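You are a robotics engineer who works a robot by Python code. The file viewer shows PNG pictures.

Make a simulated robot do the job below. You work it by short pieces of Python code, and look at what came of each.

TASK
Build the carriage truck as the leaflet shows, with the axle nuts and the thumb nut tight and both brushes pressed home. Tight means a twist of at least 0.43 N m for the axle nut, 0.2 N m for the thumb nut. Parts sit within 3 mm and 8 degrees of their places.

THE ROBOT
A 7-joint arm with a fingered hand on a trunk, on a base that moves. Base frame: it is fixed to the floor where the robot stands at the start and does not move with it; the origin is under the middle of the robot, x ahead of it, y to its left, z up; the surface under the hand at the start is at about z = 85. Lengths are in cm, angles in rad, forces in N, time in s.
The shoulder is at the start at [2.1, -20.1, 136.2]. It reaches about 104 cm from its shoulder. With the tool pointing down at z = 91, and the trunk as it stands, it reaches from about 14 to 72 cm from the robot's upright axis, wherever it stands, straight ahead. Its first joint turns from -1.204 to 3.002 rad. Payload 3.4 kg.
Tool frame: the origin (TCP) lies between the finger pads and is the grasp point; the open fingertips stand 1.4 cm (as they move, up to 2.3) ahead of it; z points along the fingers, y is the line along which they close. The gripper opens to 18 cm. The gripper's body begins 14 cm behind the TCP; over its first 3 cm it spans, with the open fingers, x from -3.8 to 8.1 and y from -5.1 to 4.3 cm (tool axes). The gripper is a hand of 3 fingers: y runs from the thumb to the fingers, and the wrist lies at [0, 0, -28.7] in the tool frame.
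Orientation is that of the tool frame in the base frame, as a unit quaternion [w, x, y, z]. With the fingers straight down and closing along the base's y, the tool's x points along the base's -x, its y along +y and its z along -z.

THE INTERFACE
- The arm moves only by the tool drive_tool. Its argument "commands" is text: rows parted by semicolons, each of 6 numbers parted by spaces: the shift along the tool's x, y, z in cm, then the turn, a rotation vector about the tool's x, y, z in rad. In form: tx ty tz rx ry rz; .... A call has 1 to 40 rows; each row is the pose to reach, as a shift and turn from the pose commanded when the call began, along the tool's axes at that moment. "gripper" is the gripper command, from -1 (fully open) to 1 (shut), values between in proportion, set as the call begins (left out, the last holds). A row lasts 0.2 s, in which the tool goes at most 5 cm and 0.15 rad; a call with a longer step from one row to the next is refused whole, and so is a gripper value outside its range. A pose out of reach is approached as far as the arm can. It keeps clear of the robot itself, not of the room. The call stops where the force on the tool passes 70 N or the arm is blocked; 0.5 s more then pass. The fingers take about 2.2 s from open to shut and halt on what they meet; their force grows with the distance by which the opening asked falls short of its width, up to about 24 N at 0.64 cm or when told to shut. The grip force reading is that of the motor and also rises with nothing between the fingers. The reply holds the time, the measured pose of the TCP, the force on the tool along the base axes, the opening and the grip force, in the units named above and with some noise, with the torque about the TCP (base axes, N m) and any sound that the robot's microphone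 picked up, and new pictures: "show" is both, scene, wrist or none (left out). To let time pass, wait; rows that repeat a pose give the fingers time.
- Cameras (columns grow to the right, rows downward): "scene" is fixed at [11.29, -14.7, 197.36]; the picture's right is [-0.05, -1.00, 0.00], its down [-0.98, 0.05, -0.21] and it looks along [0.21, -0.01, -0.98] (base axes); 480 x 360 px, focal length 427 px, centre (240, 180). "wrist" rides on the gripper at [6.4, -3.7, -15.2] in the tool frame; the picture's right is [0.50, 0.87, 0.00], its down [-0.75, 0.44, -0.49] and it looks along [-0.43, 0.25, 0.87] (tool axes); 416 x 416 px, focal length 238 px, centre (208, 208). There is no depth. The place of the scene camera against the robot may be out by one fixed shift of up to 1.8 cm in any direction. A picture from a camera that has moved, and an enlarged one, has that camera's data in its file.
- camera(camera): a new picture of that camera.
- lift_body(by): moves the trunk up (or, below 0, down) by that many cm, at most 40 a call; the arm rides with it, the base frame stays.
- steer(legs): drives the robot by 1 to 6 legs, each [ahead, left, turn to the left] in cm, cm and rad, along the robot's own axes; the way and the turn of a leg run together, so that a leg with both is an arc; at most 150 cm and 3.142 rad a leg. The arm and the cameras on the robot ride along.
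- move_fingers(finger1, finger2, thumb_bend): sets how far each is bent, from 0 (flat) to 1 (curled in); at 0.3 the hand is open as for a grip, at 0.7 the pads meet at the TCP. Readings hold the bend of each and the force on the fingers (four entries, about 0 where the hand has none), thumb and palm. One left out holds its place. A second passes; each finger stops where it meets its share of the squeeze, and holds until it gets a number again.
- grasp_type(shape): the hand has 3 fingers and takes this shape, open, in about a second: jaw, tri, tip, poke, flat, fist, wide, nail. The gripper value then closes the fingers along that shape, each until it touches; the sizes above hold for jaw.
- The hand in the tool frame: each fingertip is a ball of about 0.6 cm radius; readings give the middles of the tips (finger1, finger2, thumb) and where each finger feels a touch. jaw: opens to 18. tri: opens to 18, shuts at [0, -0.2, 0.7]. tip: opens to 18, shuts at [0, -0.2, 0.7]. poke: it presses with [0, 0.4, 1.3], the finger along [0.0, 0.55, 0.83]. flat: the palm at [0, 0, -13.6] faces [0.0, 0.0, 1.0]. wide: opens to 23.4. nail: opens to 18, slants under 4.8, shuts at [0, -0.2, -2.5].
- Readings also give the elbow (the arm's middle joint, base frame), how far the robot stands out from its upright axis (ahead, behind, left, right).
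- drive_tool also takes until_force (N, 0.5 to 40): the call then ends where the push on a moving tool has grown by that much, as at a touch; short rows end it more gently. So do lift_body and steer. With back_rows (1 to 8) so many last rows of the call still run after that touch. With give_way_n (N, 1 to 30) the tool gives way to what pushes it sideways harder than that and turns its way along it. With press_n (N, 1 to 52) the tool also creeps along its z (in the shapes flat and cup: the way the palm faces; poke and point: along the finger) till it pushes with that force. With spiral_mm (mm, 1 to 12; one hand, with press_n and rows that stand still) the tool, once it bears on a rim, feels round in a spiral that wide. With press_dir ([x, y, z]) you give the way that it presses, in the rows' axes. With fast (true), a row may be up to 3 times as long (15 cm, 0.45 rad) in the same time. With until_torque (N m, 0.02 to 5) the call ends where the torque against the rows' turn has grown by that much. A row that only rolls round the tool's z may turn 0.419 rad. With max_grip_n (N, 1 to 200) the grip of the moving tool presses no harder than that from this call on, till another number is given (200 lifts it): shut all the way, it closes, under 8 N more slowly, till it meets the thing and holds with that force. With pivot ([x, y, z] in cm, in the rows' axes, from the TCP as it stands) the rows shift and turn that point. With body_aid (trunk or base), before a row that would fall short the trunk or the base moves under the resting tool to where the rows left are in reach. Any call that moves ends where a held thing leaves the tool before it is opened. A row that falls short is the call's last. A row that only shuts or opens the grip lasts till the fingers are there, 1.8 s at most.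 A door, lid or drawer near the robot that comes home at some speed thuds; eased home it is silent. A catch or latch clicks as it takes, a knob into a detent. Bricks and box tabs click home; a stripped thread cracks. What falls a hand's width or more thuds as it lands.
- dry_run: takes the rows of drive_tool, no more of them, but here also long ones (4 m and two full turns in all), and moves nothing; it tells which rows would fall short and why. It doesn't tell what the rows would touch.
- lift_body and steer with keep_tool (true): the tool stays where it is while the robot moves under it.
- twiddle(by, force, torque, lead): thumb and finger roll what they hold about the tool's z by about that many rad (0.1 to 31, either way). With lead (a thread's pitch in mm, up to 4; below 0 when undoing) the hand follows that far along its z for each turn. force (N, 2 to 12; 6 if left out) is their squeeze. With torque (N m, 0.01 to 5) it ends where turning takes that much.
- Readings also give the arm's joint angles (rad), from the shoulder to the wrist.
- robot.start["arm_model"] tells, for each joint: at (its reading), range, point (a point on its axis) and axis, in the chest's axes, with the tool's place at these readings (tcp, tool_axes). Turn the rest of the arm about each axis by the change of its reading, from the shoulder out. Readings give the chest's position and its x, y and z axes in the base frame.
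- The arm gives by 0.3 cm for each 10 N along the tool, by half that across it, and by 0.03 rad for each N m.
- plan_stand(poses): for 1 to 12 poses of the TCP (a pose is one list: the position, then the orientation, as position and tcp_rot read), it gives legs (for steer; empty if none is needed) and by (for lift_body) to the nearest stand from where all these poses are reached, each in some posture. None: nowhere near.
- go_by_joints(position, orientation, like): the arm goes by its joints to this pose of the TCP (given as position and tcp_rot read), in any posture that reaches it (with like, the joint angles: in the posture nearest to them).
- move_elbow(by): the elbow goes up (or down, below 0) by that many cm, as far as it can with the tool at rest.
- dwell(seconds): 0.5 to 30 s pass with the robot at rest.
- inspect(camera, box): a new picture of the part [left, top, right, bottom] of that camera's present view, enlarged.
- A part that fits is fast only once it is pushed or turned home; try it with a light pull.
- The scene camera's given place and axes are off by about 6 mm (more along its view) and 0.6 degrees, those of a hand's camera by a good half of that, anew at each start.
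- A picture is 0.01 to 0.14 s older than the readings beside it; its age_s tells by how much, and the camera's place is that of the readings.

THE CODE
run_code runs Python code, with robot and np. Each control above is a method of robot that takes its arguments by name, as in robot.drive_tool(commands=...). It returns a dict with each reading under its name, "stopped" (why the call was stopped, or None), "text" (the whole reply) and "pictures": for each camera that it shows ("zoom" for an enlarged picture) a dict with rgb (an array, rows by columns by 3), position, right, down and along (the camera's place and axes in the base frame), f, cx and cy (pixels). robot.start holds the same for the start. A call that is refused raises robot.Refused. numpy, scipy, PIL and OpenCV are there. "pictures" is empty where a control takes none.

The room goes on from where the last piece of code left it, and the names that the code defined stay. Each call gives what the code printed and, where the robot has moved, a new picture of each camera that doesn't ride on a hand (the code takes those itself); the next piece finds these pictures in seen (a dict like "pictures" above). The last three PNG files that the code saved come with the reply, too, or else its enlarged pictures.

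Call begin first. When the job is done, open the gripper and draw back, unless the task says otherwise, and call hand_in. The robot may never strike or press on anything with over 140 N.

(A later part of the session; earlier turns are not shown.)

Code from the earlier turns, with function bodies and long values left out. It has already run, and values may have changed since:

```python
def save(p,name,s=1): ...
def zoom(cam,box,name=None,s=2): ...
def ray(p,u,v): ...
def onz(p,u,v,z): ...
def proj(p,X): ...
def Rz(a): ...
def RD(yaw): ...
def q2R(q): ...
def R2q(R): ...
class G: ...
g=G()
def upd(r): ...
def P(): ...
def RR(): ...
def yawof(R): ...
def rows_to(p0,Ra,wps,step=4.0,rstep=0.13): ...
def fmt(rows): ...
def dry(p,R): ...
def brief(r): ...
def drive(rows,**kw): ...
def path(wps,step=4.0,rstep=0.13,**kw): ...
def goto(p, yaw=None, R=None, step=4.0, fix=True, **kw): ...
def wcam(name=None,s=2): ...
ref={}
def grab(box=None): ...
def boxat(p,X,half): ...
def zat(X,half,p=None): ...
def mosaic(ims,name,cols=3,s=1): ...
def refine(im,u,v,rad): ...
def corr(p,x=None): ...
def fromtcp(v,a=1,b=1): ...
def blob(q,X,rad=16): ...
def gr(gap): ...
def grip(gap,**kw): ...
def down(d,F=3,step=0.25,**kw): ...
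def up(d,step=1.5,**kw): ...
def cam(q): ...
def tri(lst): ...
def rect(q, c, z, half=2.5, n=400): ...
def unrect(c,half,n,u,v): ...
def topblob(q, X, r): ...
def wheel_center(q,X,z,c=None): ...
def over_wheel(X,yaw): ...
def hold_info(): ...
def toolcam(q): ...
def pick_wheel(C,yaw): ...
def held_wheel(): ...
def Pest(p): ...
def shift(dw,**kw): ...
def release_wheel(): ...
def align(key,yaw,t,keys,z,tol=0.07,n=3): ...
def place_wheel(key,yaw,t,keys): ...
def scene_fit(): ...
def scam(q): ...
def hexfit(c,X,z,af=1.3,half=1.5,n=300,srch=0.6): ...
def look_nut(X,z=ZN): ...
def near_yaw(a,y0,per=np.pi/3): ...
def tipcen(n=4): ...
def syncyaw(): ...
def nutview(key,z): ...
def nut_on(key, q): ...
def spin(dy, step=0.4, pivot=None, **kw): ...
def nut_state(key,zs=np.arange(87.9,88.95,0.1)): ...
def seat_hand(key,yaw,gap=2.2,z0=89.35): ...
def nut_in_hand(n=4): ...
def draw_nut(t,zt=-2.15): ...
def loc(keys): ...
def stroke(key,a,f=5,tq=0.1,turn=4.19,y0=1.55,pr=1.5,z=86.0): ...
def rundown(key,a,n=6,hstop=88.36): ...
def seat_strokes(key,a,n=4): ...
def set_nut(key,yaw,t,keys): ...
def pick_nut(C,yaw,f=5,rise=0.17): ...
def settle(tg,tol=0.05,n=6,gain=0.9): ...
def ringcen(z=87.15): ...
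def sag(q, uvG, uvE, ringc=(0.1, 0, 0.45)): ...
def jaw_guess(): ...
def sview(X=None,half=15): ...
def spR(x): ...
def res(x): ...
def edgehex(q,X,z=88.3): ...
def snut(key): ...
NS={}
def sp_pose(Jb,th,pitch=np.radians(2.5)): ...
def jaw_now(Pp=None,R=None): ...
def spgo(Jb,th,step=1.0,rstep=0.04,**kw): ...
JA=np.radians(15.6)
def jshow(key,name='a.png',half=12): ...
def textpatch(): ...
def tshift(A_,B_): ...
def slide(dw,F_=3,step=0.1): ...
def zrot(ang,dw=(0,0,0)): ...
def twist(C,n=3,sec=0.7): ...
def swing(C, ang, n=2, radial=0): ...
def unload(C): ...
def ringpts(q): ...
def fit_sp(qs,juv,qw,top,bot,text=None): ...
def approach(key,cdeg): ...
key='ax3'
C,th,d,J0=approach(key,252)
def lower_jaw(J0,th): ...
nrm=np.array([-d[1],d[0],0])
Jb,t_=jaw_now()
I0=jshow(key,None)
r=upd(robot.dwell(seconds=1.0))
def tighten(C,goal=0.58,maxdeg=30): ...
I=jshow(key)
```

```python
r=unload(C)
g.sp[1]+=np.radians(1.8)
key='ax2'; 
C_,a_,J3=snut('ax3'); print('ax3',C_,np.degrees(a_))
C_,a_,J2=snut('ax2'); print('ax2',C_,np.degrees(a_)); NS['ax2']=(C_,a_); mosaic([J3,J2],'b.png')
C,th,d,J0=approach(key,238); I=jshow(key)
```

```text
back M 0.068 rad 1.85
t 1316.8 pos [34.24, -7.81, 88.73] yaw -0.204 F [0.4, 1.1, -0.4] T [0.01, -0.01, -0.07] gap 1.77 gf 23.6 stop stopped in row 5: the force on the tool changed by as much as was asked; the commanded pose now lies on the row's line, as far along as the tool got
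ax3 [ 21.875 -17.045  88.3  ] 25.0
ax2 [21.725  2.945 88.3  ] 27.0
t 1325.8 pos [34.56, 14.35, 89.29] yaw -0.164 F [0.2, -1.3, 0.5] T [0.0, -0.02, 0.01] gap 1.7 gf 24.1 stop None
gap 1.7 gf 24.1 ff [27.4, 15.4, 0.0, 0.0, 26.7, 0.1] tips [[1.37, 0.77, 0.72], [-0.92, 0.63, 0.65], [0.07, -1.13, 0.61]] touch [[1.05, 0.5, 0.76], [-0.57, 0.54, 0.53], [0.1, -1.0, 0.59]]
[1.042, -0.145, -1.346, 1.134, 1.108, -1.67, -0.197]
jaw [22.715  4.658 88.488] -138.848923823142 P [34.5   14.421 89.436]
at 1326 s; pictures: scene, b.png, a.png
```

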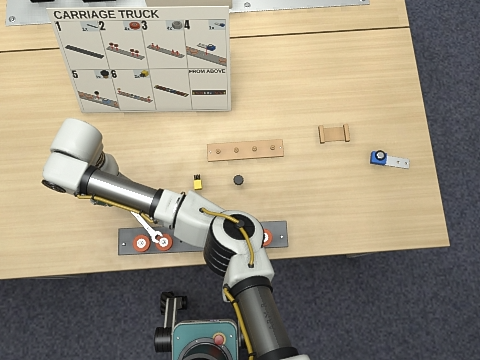

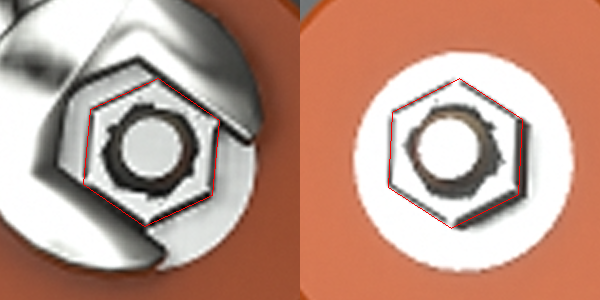

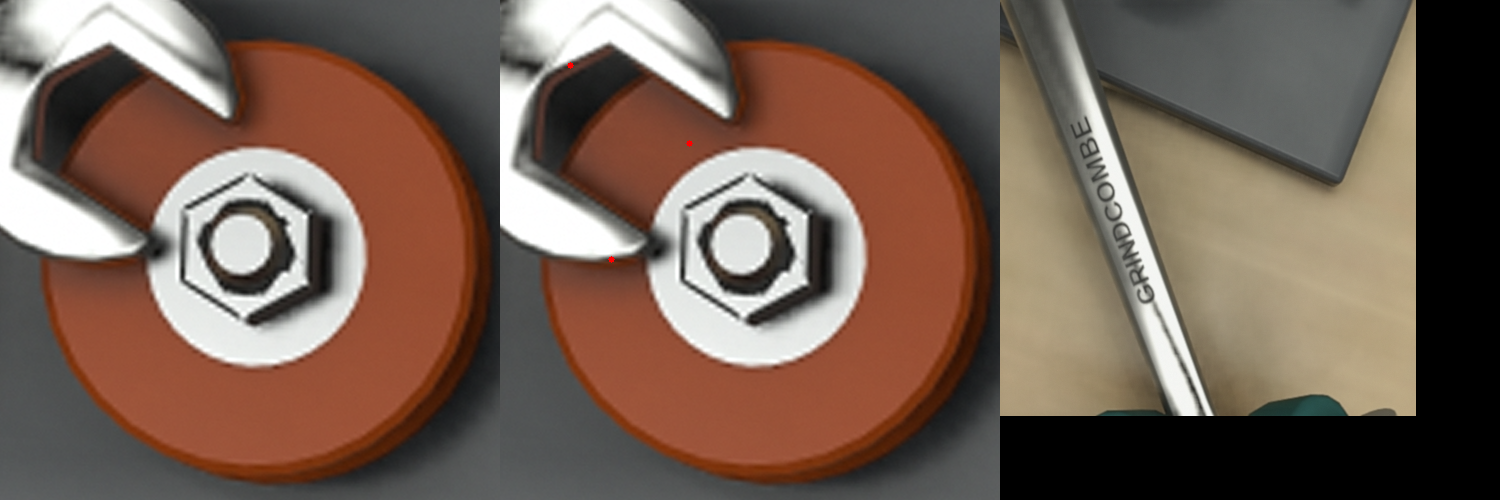

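```python
def upd_sp(du,dv):
    e=np.array([-dv,-du,0])*0.01002; Jb,t_=jaw_now(); X=np.array([np.cos(t_),np.sin(t_),0]); Y=np.array([-X[1],X[0],0])
    g.sp[0]-=(e@Y)/15.1; g.sp[3:]+=RR().T@X*(e@X)
    print('moved',jaw_now()[0]-Jb,e)
upd_sp(37,-21)
J0=np.r_[C[:2],0]-1.7*d
spgo(J0+[0,0,88.6],th,step=0.3)
T1=lower_jaw(J0,th); I=jshow(key)
```

```text
moved [ 0.211 -0.36  -0.039] [ 0.21  -0.371  0.   ]
88.3 [22.567  4.345 88.571] (np.int64(1), np.int64(-3), 0.99)
jaw [22.545  4.369 88.513] -138.87017441673927 P [34.397 14.174 89.392]
at 1329 s; pictures: scene, a.png
```

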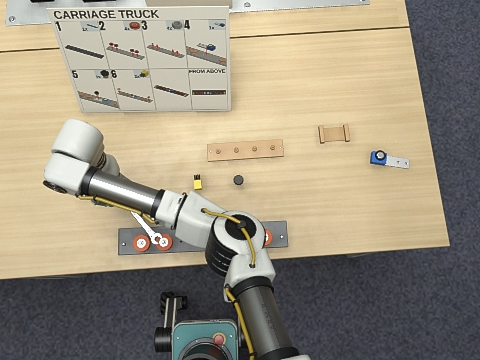

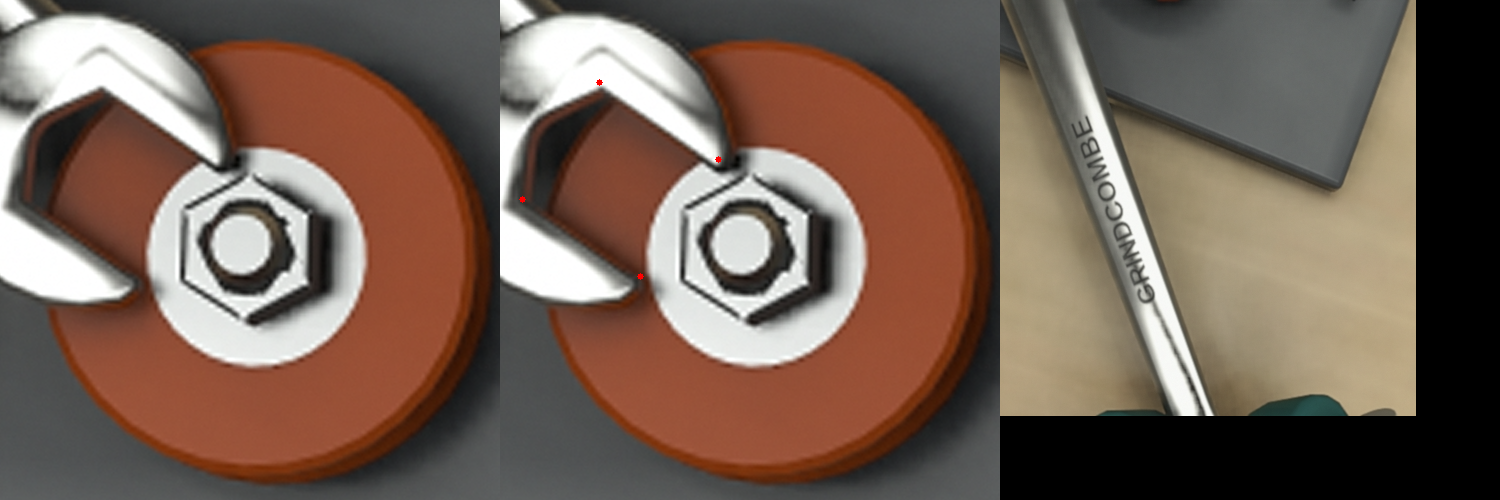

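```python
nrm=np.array([-d[1],d[0],0])
shift(nrm*0.2+[0,0,-0.3]); I0=jshow(key,None)
r=slide(d*1.9,3.5); brief(r); r=upd(robot.dwell(seconds=1.0)); print(r['mean force'])
I=jshow(key,None); mosaic([I0,I,zoom('wrist',[183,160,233,210])],'a.png')
```

```text
jaw [22.755  4.219 88.233] -138.87017441673927 P [34.607 14.024 89.112]
t 1333.5 pos [34.1, 13.26, 89.1] yaw -0.191 F [0.0, 0.5, -1.1] T [0.02, -0.05, 0.0] gap 1.71 gf 23.6 stop stopped in row 12: the force on the tool changed by as much as was asked; the commanded pose now lies on the row's line, as far along as the tool got
[-0.09, -0.22, -0.15]
jaw [22.219  3.465 88.242] -138.8579564042955 P [34.071 13.273 89.099]
at 1335 s; pictures: scene, a.png
```

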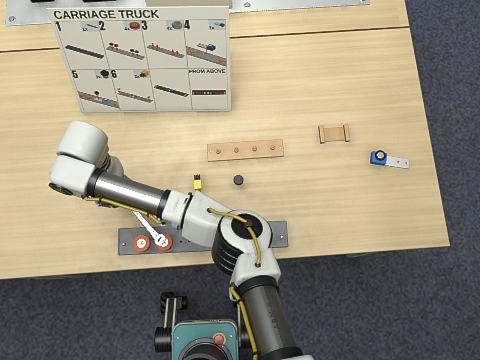

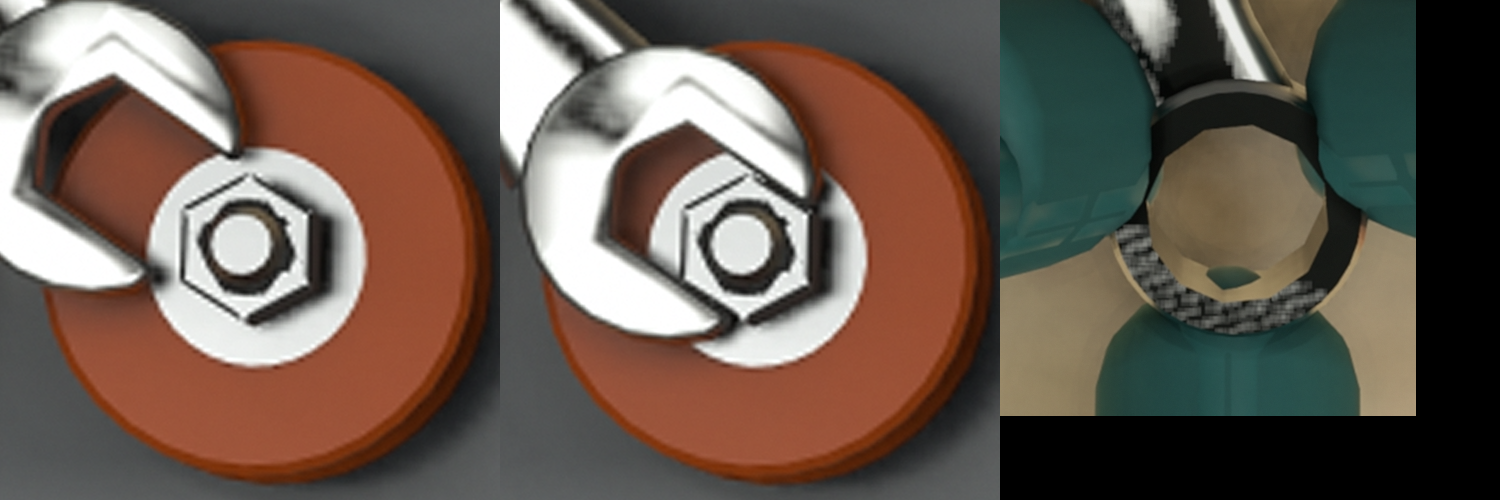

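```python
r=slide(d*0.95,3.5); brief(r); r=upd(robot.dwell(seconds=1.0)); print(r['mean force'])
I=jshow(key)
```

```text
t 1336.4 pos [34.09, 13.27, 89.07] yaw -0.191 F [0.4, 1.4, -0.6] T [0.0, -0.07, -0.04] gap 1.72 gf 23.9 stop stopped in row 4: the force on the tool changed by as much as was asked; the commanded pose now lies on the row's line, as far along as the tool got
[1.13, 1.5, -0.43]
jaw [22.218  3.467 88.12 ] -138.86478009198026 P [34.068 13.273 89.021]
at 1338 s; pictures: scene, a.png
```

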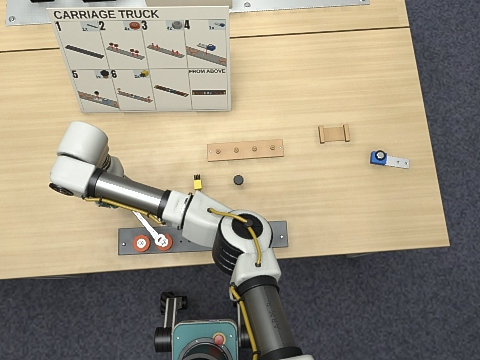

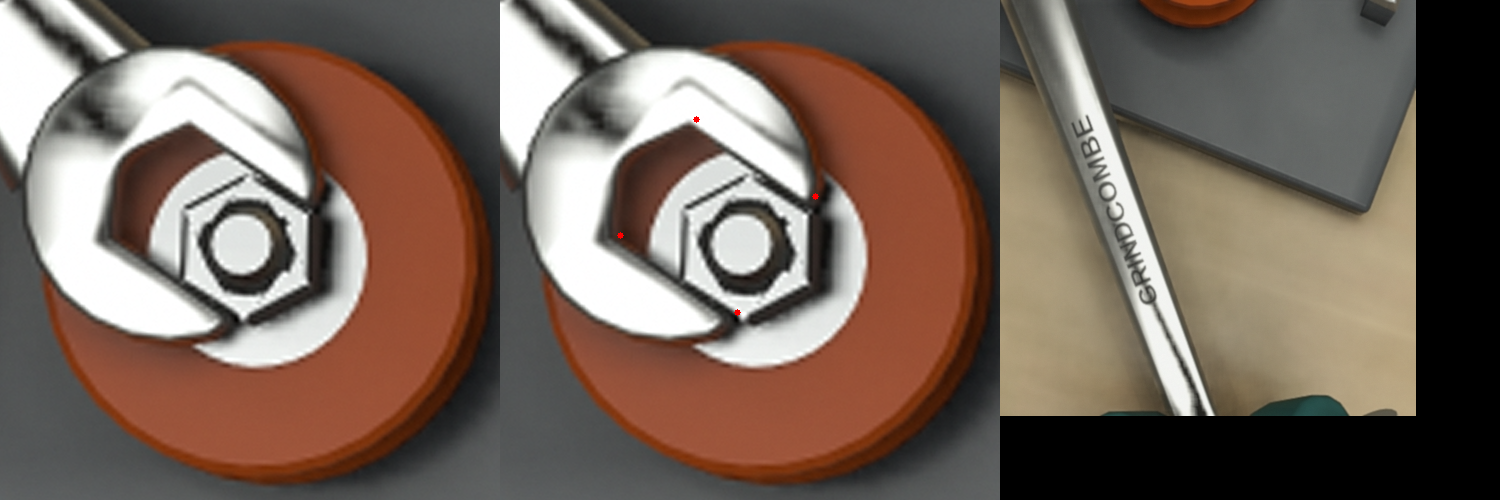

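```python
shift(-d*0.15-nrm*0.12); 
r=slide(d*1.0,4); brief(r); r=upd(robot.dwell(seconds=1.0)); print(r['mean force'])
I=jshow(key)
```

```text
t 1340.4 pos [33.87, 13.27, 89.06] yaw -0.191 F [0.3, 0.5, -0.1] T [0.04, -0.02, 0.04] gap 1.76 gf 23.8 stop stopped in row 6: the force on the tool changed by as much as was asked; the commanded pose now lies on the row's line, as far along as the tool got
[0.49, 0.19, -0.84]
jaw [22.003  3.451 88.171] -138.8771083829428 P [33.855 13.253 89.093]
at 1342 s; pictures: scene, a.png
```

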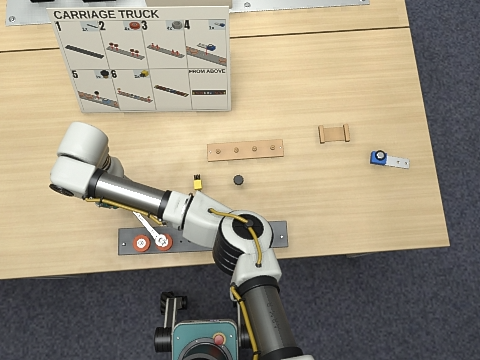

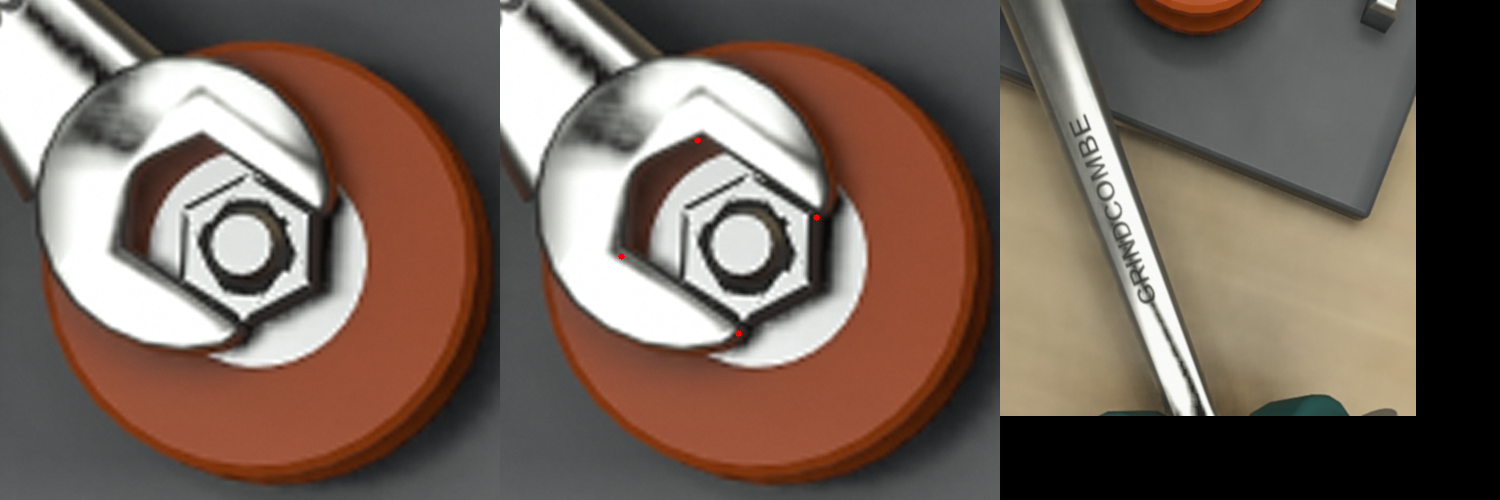

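```python
r=slide(d*0.7,5); brief(r); r=upd(robot.dwell(seconds=1.0)); print(r['mean force'])
I=jshow(key)
```

```text
t 1344.0 pos [33.6, 12.68, 89.05] yaw -0.188 F [3.0, 2.0, -0.1] T [0.05, -0.06, 0.03] gap 1.75 gf 23.8 stop None
[2.87, 2.42, -0.39]
jaw [21.738  2.862 88.138] -138.75292082405358 P [33.569 12.69  89.064]
at 1345 s; pictures: scene, a.png
```

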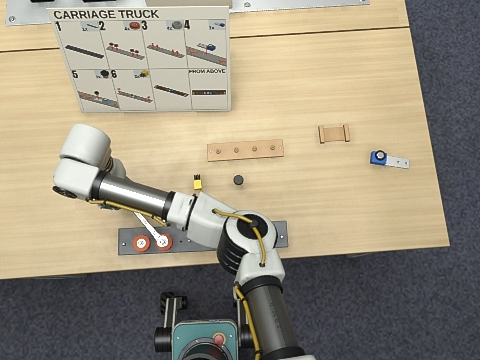

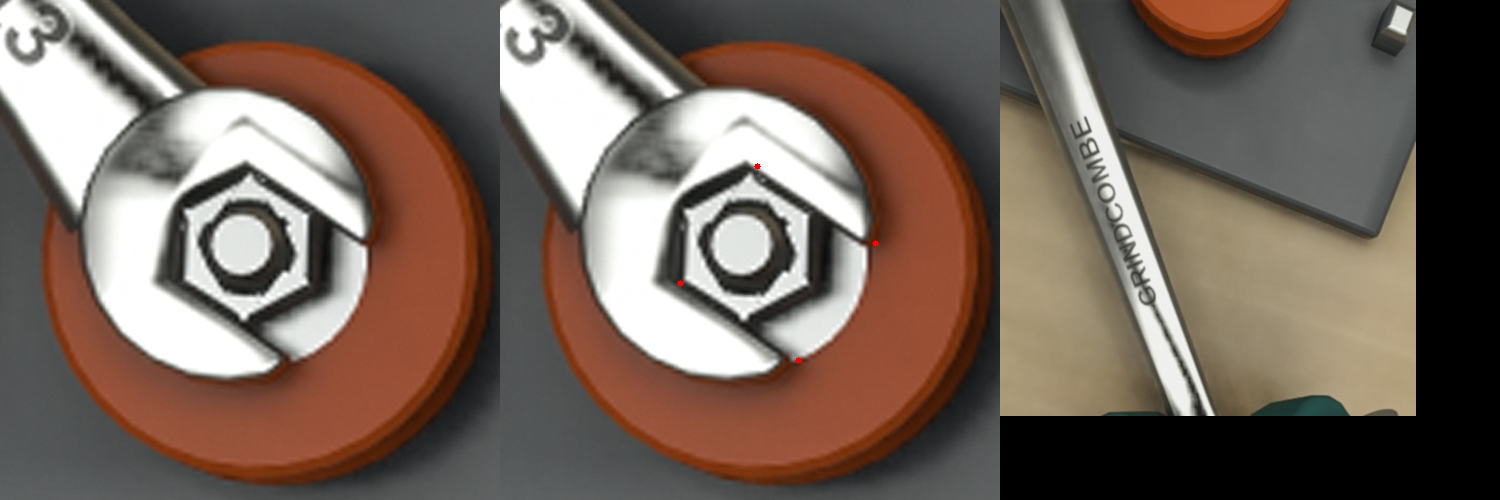

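```python
shift(-d*0.12+[0,0,-0.3])
M=tighten(C); I=jshow(key)
```

```text
3 M 0.176 rad 2.48 [ 1.4   2.28 -0.13] [ 0.03 -0.06  0.02] None [29.6, 16.5, 0.0, 0.0, 27.0, 0.1]
6 M 0.182 rad 1.39 [ 0.47  1.81 -0.16] [-0.02 -0.02 -0.01] None [29.5, 16.4, 0.0, 0.0, 27.0, 0.0]
9 M 0.370 rad 2.13 [ 0.73  2.97 -0.43] [ 0.02 -0.01  0.03] None [29.8, 16.8, 0.0, 0.0, 26.1, 0.0]
10.5 M 0.375 rad 0.16 [-1.117  2.323 -0.04 ] [-0.007 -0.047 -0.023] None [29.0, 16.3, 0.0, 0.0, 26.6, 0.0]
12.0 M 0.390 rad 0.58 [-0.677  2.553 -0.38 ] [ 0.    -0.037 -0.01 ] None [29.2, 16.3, 0.0, 0.0, 25.9, 0.0]
13.5 M 0.426 rad 1.47 [ 0.057  3.207 -0.53 ] [ 0.01 -0.05 -0.01] None [29.3, 16.6, 0.1, 0.1, 25.4, 0.0]
15.0 M 0.525 rad 1.62 [ 0.05   3.743 -0.157] [ 0.003 -0.05   0.003] None [29.4, 16.8, 0.0, 0.0, 25.1, 0.0]
16.5 M 0.563 rad 2.30 [ 0.69  4.18 -0.36] [ 0.02  -0.04   0.013] None [30.1, 17.2, 0.0, 0.0, 25.1, 0.0]
18.0 M 0.615 rad 1.47 [-0.137  4.197 -0.27 ] [ 0.    -0.037  0.007] None [30.0, 16.6, 0.0, 0.1, 25.3, 0.0]
jaw [21.671  3.138 87.961] -156.9088264092624 P [35.978  8.789 88.85 ]
at 1374 s; pictures: scene, a.png
```

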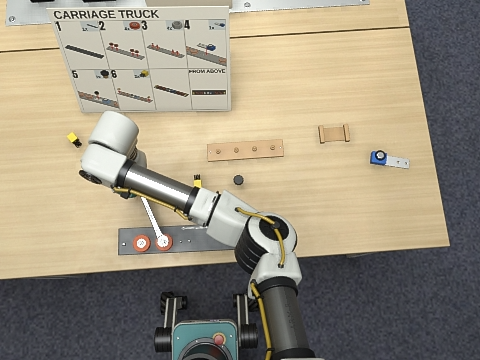

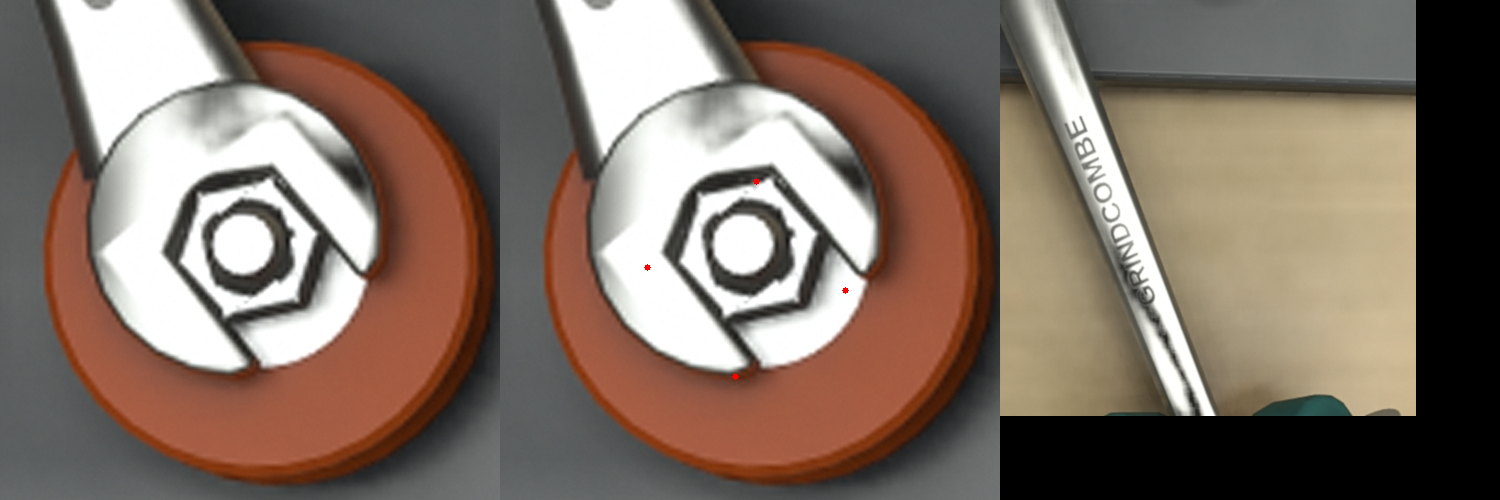

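```python
def unload(C):
    for i in range(6):
        r=swing(C,np.radians(1.0),radial=0.02); M,rad,Fm,Tm=twist(C,2); print('back M %.3f rad %.2f'%(M,rad))
        if M<0.06: break
    Jb,th_=jaw_now(); dd=np.array([np.cos(th_+JA),np.sin(th_+JA),0]); p0=P()
    for k in range(4):
        rest=2.0-(p0-P())@dd
        if rest<0.25: break
        r=slide(-dd*rest,4.5,0.15); brief(r)
        if r['stopped']: swing(C,np.radians(0.5))
    return 2.0-(p0-P())@dd
rest=unload(C); print(rest); I=jshow(key)
```

```text
back M 0.401 rad 0.97
back M -0.006 rad 2.49
t 1380.9 pos [36.52, 9.57, 88.95] yaw -0.471 F [1.1, 0.9, -0.5] T [0.0, -0.04, -0.02] gap 1.73 gf 23.9 stop stopped in row 8: the force on the tool changed by as much as was asked; the commanded pose now lies on the row's line, as far along as the tool got
t 1384.4 pos [37.3, 10.43, 88.81] yaw -0.461 F [0.3, -0.3, -0.2] T [0.0, -0.03, 0.0] gap 1.75 gf 23.9 stop None
-0.041411090155981434
jaw [23.235  4.132 87.962] -154.3670911412246 P [37.277 10.413 88.835]
at 1385 s; pictures: scene, a.png
```

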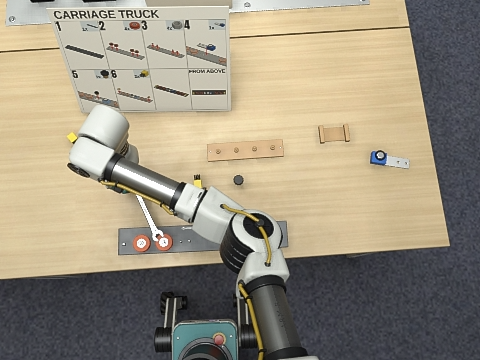

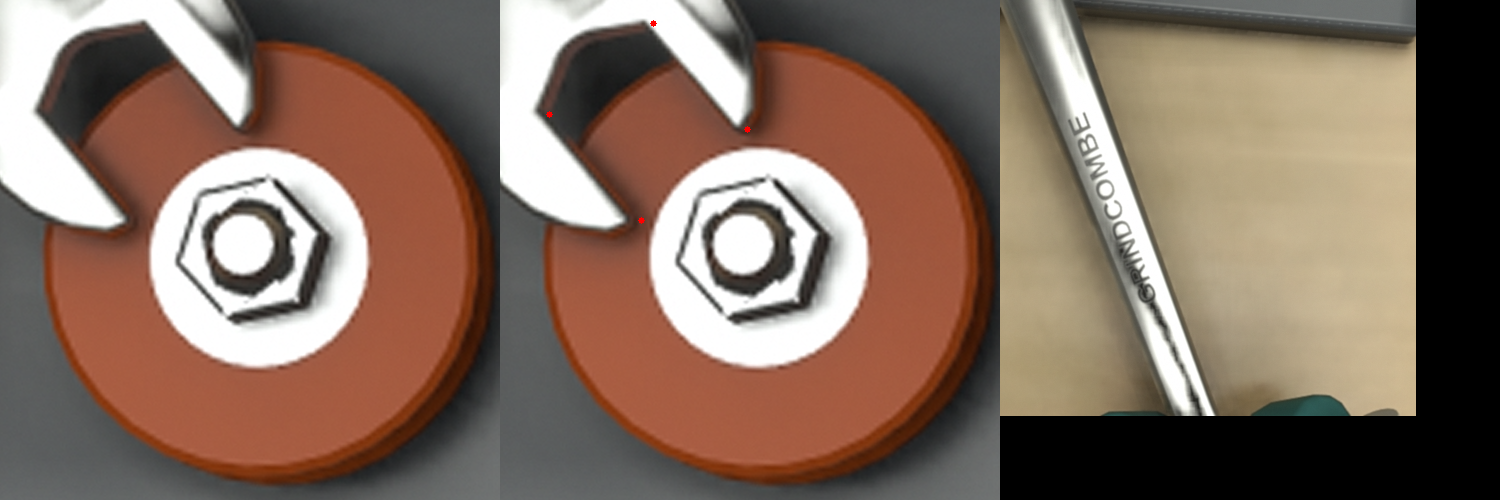

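```python
print(np.degrees(snut('ax2')[1])); upd_sp(-9,-3)
key='ax1'; C_,a_,J2=snut('ax1'); print('ax1',C_,np.degrees(a_)); NS['ax1']=(C_,a_)
C,th,d,J0=approach(key,216)
J0=np.r_[C[:2],0]-1.75*d
spgo(J0+[0,0,88.5],th,step=0.3); T1=textpatch()
for z in (88.2,87.95):
    spgo(J0+[0,0,z],th,step=0.3); upd(robot.dwell(seconds=0.5)); print(jaw_now()[0],tshift(T1,textpatch()))
I=jshow(key)
```

```text
12.0
moved [0.03  0.089 0.006] [0.03 0.09 0.  ]
ax1 [21.695  8.721 88.3  ] 6.0
t 1390.5 pos [37.67, 14.84, 89.42] yaw -0.548 F [-0.1, 0.7, -0.6] T [0.0, -0.04, 0.03] gap 1.73 gf 23.8 stop None
gap 1.73 gf 23.8 ff [27.0, 15.3, 0.0, 0.1, 26.9, 0.0] tips [[1.31, 0.78, 0.74], [-0.85, 0.66, 0.59], [-0.07, -1.24, 0.6]] touch [[1.11, 0.62, 0.71], [-0.55, 0.59, 0.56], [0.14, -1.02, 0.59]]
[1.04, -0.182, -1.265, 1.004, 1.072, -1.628, 0.068]
[22.941  9.806 88.309] (np.int64(-1), np.int64(-2), 1.0)
[23.16   9.848 87.795] (np.int64(1), np.int64(-8), 0.98)
jaw [23.171  9.857 87.87 ] -159.63220880476425 P [37.661 14.799 88.884]
at 1395 s; pictures: scene, a.png
```

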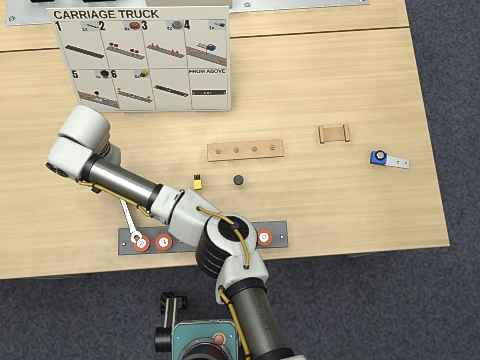

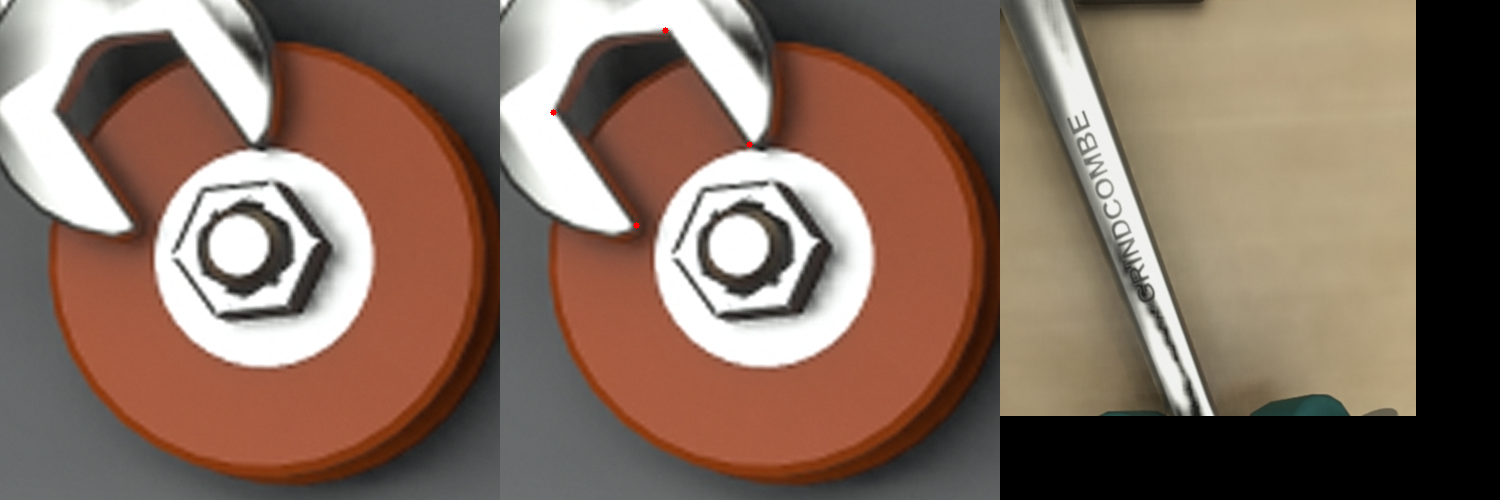

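```python
nrm=np.array([-d[1],d[0],0])
shift(nrm*0.05+[0,0,0.2])
r=slide(d*2.0,4); brief(r); r=upd(robot.dwell(seconds=1.0)); print(r['mean force'])
I=jshow(key)
```

```text
t 1400.3 pos [36.32, 13.54, 89.07] yaw -0.547 F [3.7, 1.7, -0.6] T [0.03, -0.04, 0.0] gap 1.76 gf 23.9 stop None
[3.34, 1.13, -0.89]
jaw [21.765  8.589 88.046] -159.50186611963318 P [36.241 13.563 89.106]
at 1402 s; pictures: scene, a.png
```

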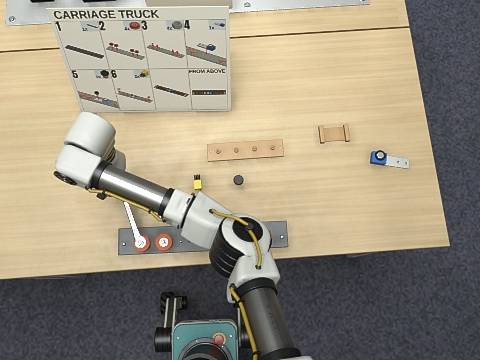

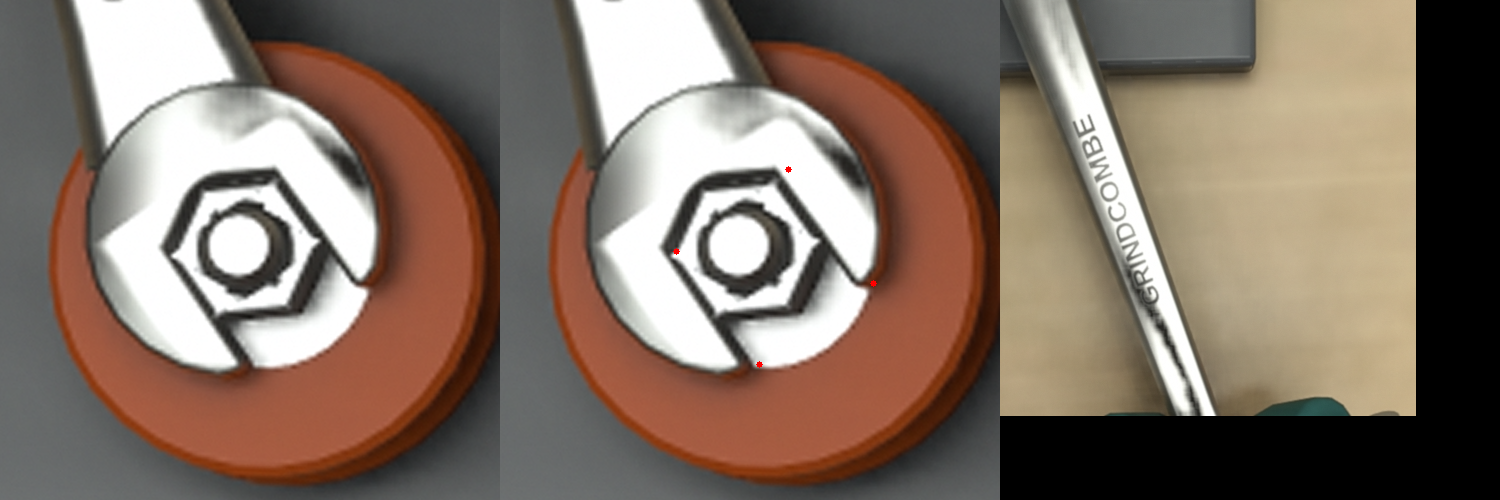

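```python
shift(-d*0.12+[0,0,-0.2])
M=tighten(C); I1=jshow(key,None)
rest=unload(C); print(rest); I2=jshow(key,None); mosaic([I1,I2],'a.png')
print(np.degrees(snut('ax1')[1]))
```

```text
3 M 0.091 rad 0.97 [ 0.72  1.02 -0.62] [-0.03 -0.02 -0.03] None [21.9, 10.8, 0.0, 0.0, 18.8, 0.0]
6 M 0.127 rad 2.48 [ 2.21  1.52 -0.66] [ 0.02 -0.08 -0.03] None [28.3, 16.6, 0.0, 0.0, 26.4, 0.0]
9 M 0.330 rad 1.52 [ 1.12  2.45 -0.78] [ 0.02 -0.05 -0.01] None [28.4, 15.9, 0.1, 0.0, 26.5, 0.0]
10.5 M 0.360 rad 1.57 [ 1.22  2.59 -1.05] [-0.03 -0.07 -0.01] None [28.9, 15.9, 0.1, 0.1, 26.4, 0.0]
12.0 M 0.418 rad 1.64 [ 1.307  3.01  -0.39 ] [-0.007 -0.04  -0.02 ] None [29.3, 15.7, 0.0, 0.0, 26.4, 0.0]
13.5 M 0.389 rad 2.09 [ 1.82   2.897 -0.397] [-0.01  -0.057 -0.027] None [29.4, 15.7, 0.0, 0.1, 25.8, 0.1]
15.0 M 0.466 rad 1.56 [ 1.35   3.25  -0.177] [ 0.007 -0.017 -0.017] None [29.4, 15.5, 0.1, 0.0, 25.9, 0.0]
16.5 M 0.513 rad 1.08 [ 0.92   3.497 -0.267] [-0.013 -0.01  -0.017] None [29.5, 15.0, 0.0, 0.0, 25.7, 0.0]
18.0 M 0.535 rad 1.16 [ 1.08   3.633 -0.52 ] [-0.013 -0.037 -0.02 ] None [29.7, 15.1, 0.0, 0.0, 25.7, 0.0]
19.5 M 0.628 rad 1.53 [ 1.53   4.287 -0.383] [-0.007 -0.03  -0.027] None [29.9, 15.1, 0.0, 0.0, 25.6, 0.0]
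jaw [21.719  8.704 87.84 ] -178.65625931020392 P [37.031  8.652 88.815]
back M 0.330 rad 0.23
back M 0.052 rad 1.91
t 1440.2 pos [39.01, 9.52, 88.89] yaw -0.849 F [-0.2, -0.2, -0.5] T [-0.01, -0.01, 0.0] gap 1.78 gf 17.2 stop None
-0.0451099410506437
jaw [23.65   9.117 87.887] -176.68197843840733 P [38.953  9.591 88.899]
50.0
at 1441 s; pictures: scene, a.png
```

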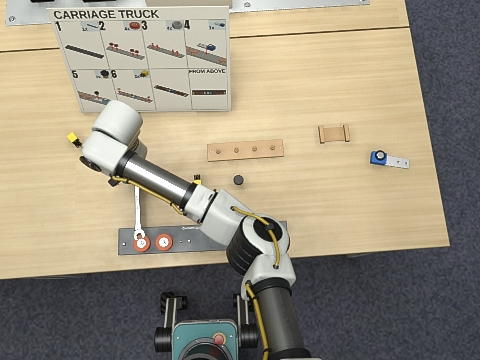

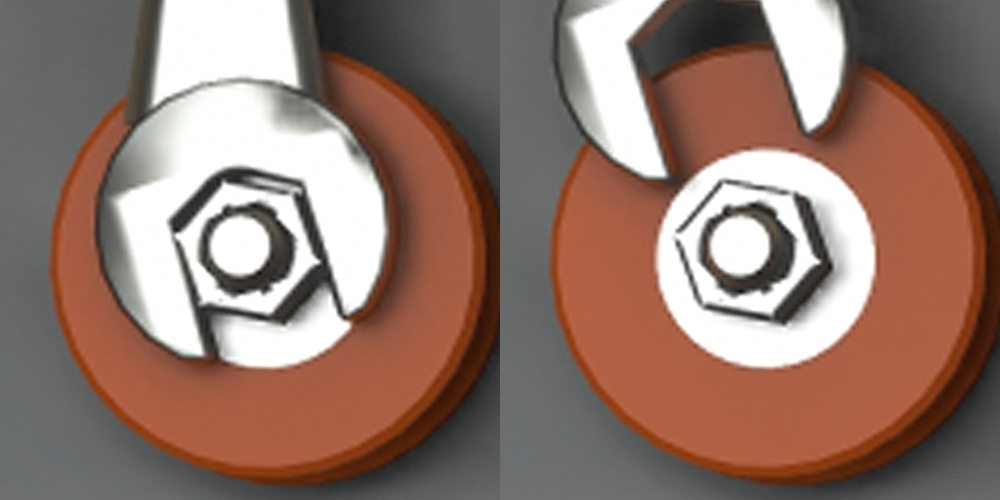

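```python
Jb,t0=jaw_now(); t0=t0%(2*np.pi); spgo([Jb[0],Jb[1],91.5],t0,step=0.7)
def sp_go2(Jb,th,pitch,**kw):
    p_,R_=sp_pose(Jb,th,pitch); r=path([(p_,R_)],**kw); syncyaw(); return r
sp_go2([27,-18,91.5],np.radians(200),0.04,step=1.5,rstep=0.05)
sp_go2([38,-40,91.5],np.radians(240),0.04,step=1.5,rstep=0.05)
r=sp_go2([50.04,-50.83,90.5],np.radians(270),0.0,step=1.5,rstep=0.05); brief(r); hold_info()
r=sp_go2([50.04,-50.83,88.2],np.radians(270),0.0,step=0.6,rstep=0.05); brief(r)
ims=[]
for k in('ax1','ax2','ax3','ax4'):
    C_,a_,J=snut(k); print(k,C_,np.degrees(a_)); ims.append(J)
mosaic(ims,'b.png',4)
p=grab(); mosaic([rect(cam(p),[50.2,-43.5],87.3,9.5,600),zoom('scene',[290,110,370,170])],'a.png')
```

```text
t 1454.0 pos [50.34, -35.49, 90.75] yaw 0.658 F [-0.1, 0.2, -0.2] T [0.06, -0.03, -0.02] gap 1.77 gf 24.0 stop None
gap 1.77 gf 24.0 ff [27.5, 14.7, 0.0, 0.0, 28.5, 0.0] tips [[1.34, 0.76, 0.7], [-0.71, 0.65, 0.6], [0.07, -1.17, 0.62]] touch [[1.09, 0.6, 0.76], [-0.49, 0.54, 0.62], [0.15, -0.96, 0.64]]
t 1455.4 pos [50.48, -35.55, 88.38] yaw 0.667 F [-0.4, -0.5, -1.4] T [0.07, -0.02, -0.03] gap 1.78 gf 24.1 stop None
ax1 [21.685  8.701 88.3  ] 50.0
ax2 [21.725  2.905 88.3  ] 12.0
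ax3 [ 21.855 -17.065  88.3  ] 26.0
ax4 [ 21.895 -22.865  88.3  ] 11.0
at 1456 s; pictures: scene, b.png, a.png
```

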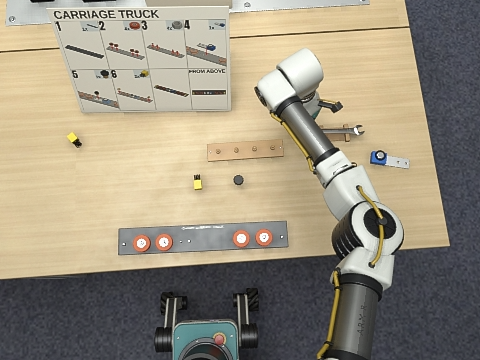

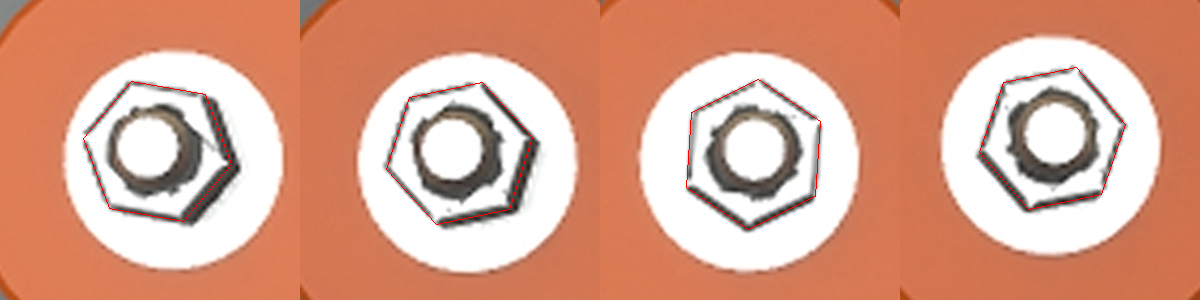

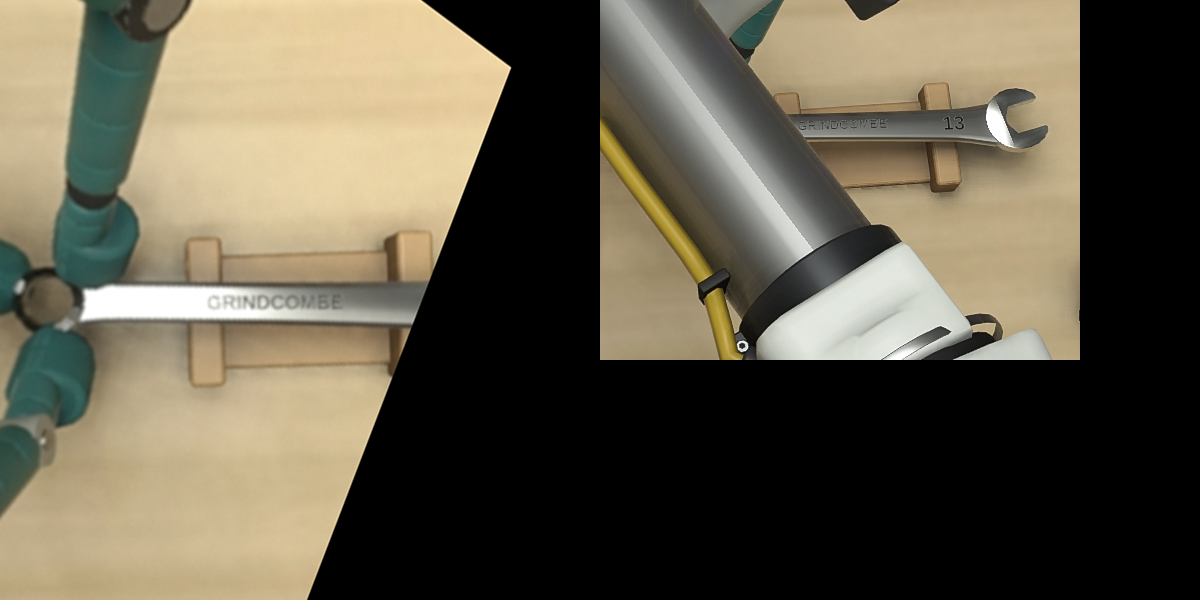

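```python
r=slide([-0.2,0,-1.45],3,0.12); brief(r)
def shank_dir():
    p=grab(); I=rect(cam(p),[50.2,-43.5],86.95,9.5,600); return I
ims=[shank_dir()[150:450]]
for f in (15,9):
    r=drive([np.zeros(6)]*5,gripper=1,max_grip_n=f); hold_info(); ims.append(shank_dir()[150:450])
mosaic(ims,'a.png',1)
```

```text
t 1459.2 pos [50.29, -35.59, 87.05] yaw 0.667 F [0.1, 0.2, 0.6] T [0.05, -0.02, 0.0] gap 1.79 gf 24.1 stop None
gap 1.74 gf 14.8 ff [18.8, 8.4, 0.1, 0.0, 17.2, 0.0] tips [[1.4, 0.75, 0.7], [-0.79, 0.73, 0.57], [-0.01, -1.32, 0.62]] touch [[1.1, 0.57, 0.65], [-0.46, 0.48, 0.61], [0.09, -0.97, 0.58]]
gap 1.68 gf 9.3 ff [12.2, 3.8, 0.0, 0.0, 11.7, 0.1] tips [[1.4, 0.74, 0.73], [-0.9, 0.72, 0.63], [-0.01, -1.32, 0.62]] touch [[1.03, 0.56, 0.68], [-0.48, 0.59, 0.73], [0.09, -0.95, 0.67]]
at 1464 s; pictures: scene, a.png
```

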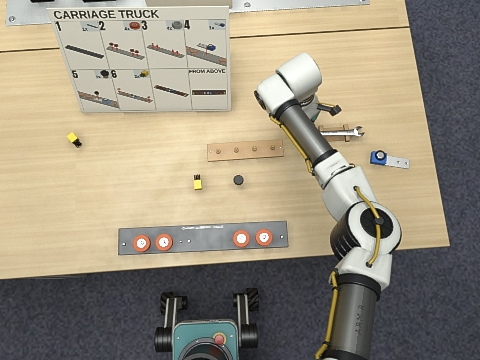

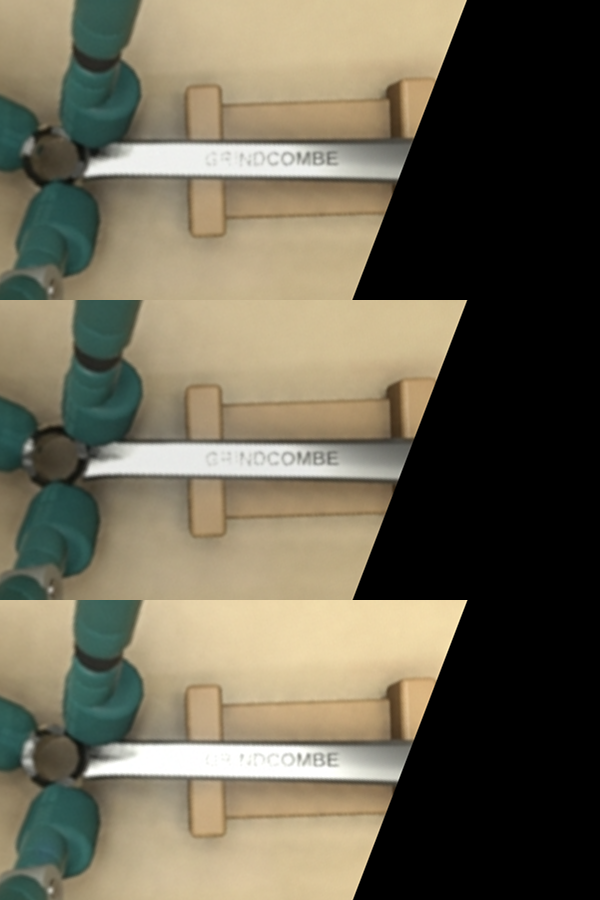

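```python
r=drive([np.zeros(6)]*5,gripper=1,max_grip_n=4)
grip(2.2); grip(3.3); r=slide([0,0,4],5,0.4); brief(r); syncyaw()
goto([42,-52,98],0.5,gripper=gr(8)); goto([30,-50,100],0.0)
mosaic([ref['sp'],zoom('scene',[290,110,370,170])],'a.png',2,1.3)
```

```text
t 1469.2 pos [50.27, -35.46, 91.01] yaw 0.667 F [0.1, -0.3, -0.3] T [-0.01, 0.01, 0.01] gap 3.36 gf 0.0 stop None
at 1473 s; pictures: scene, a.png
```

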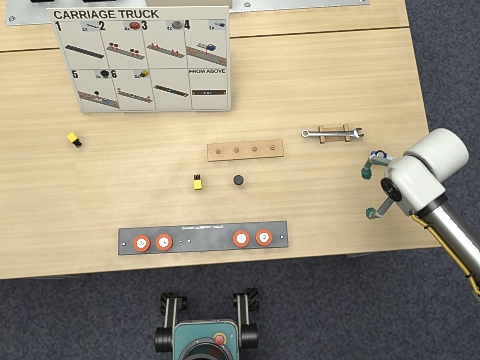

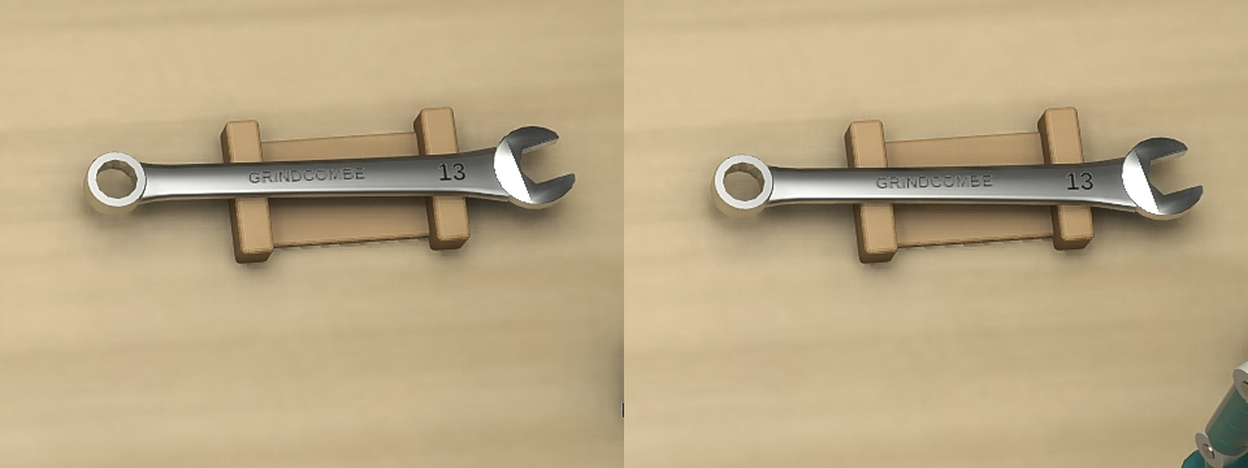

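```python
SA=[]
for pos,yaw in [([42.3,-55,94],0.91),([39,-58,93],0.0),([42,-60,93],-1.3)]:
    goto(pos,yaw,gripper=gr(11)); p=grab(); SA.append(zat([41.5,-58,86],85,p))
mosaic(SA,'a.png',3,1.2)
```

```text
at 1484 s; pictures: scene, a.png
```

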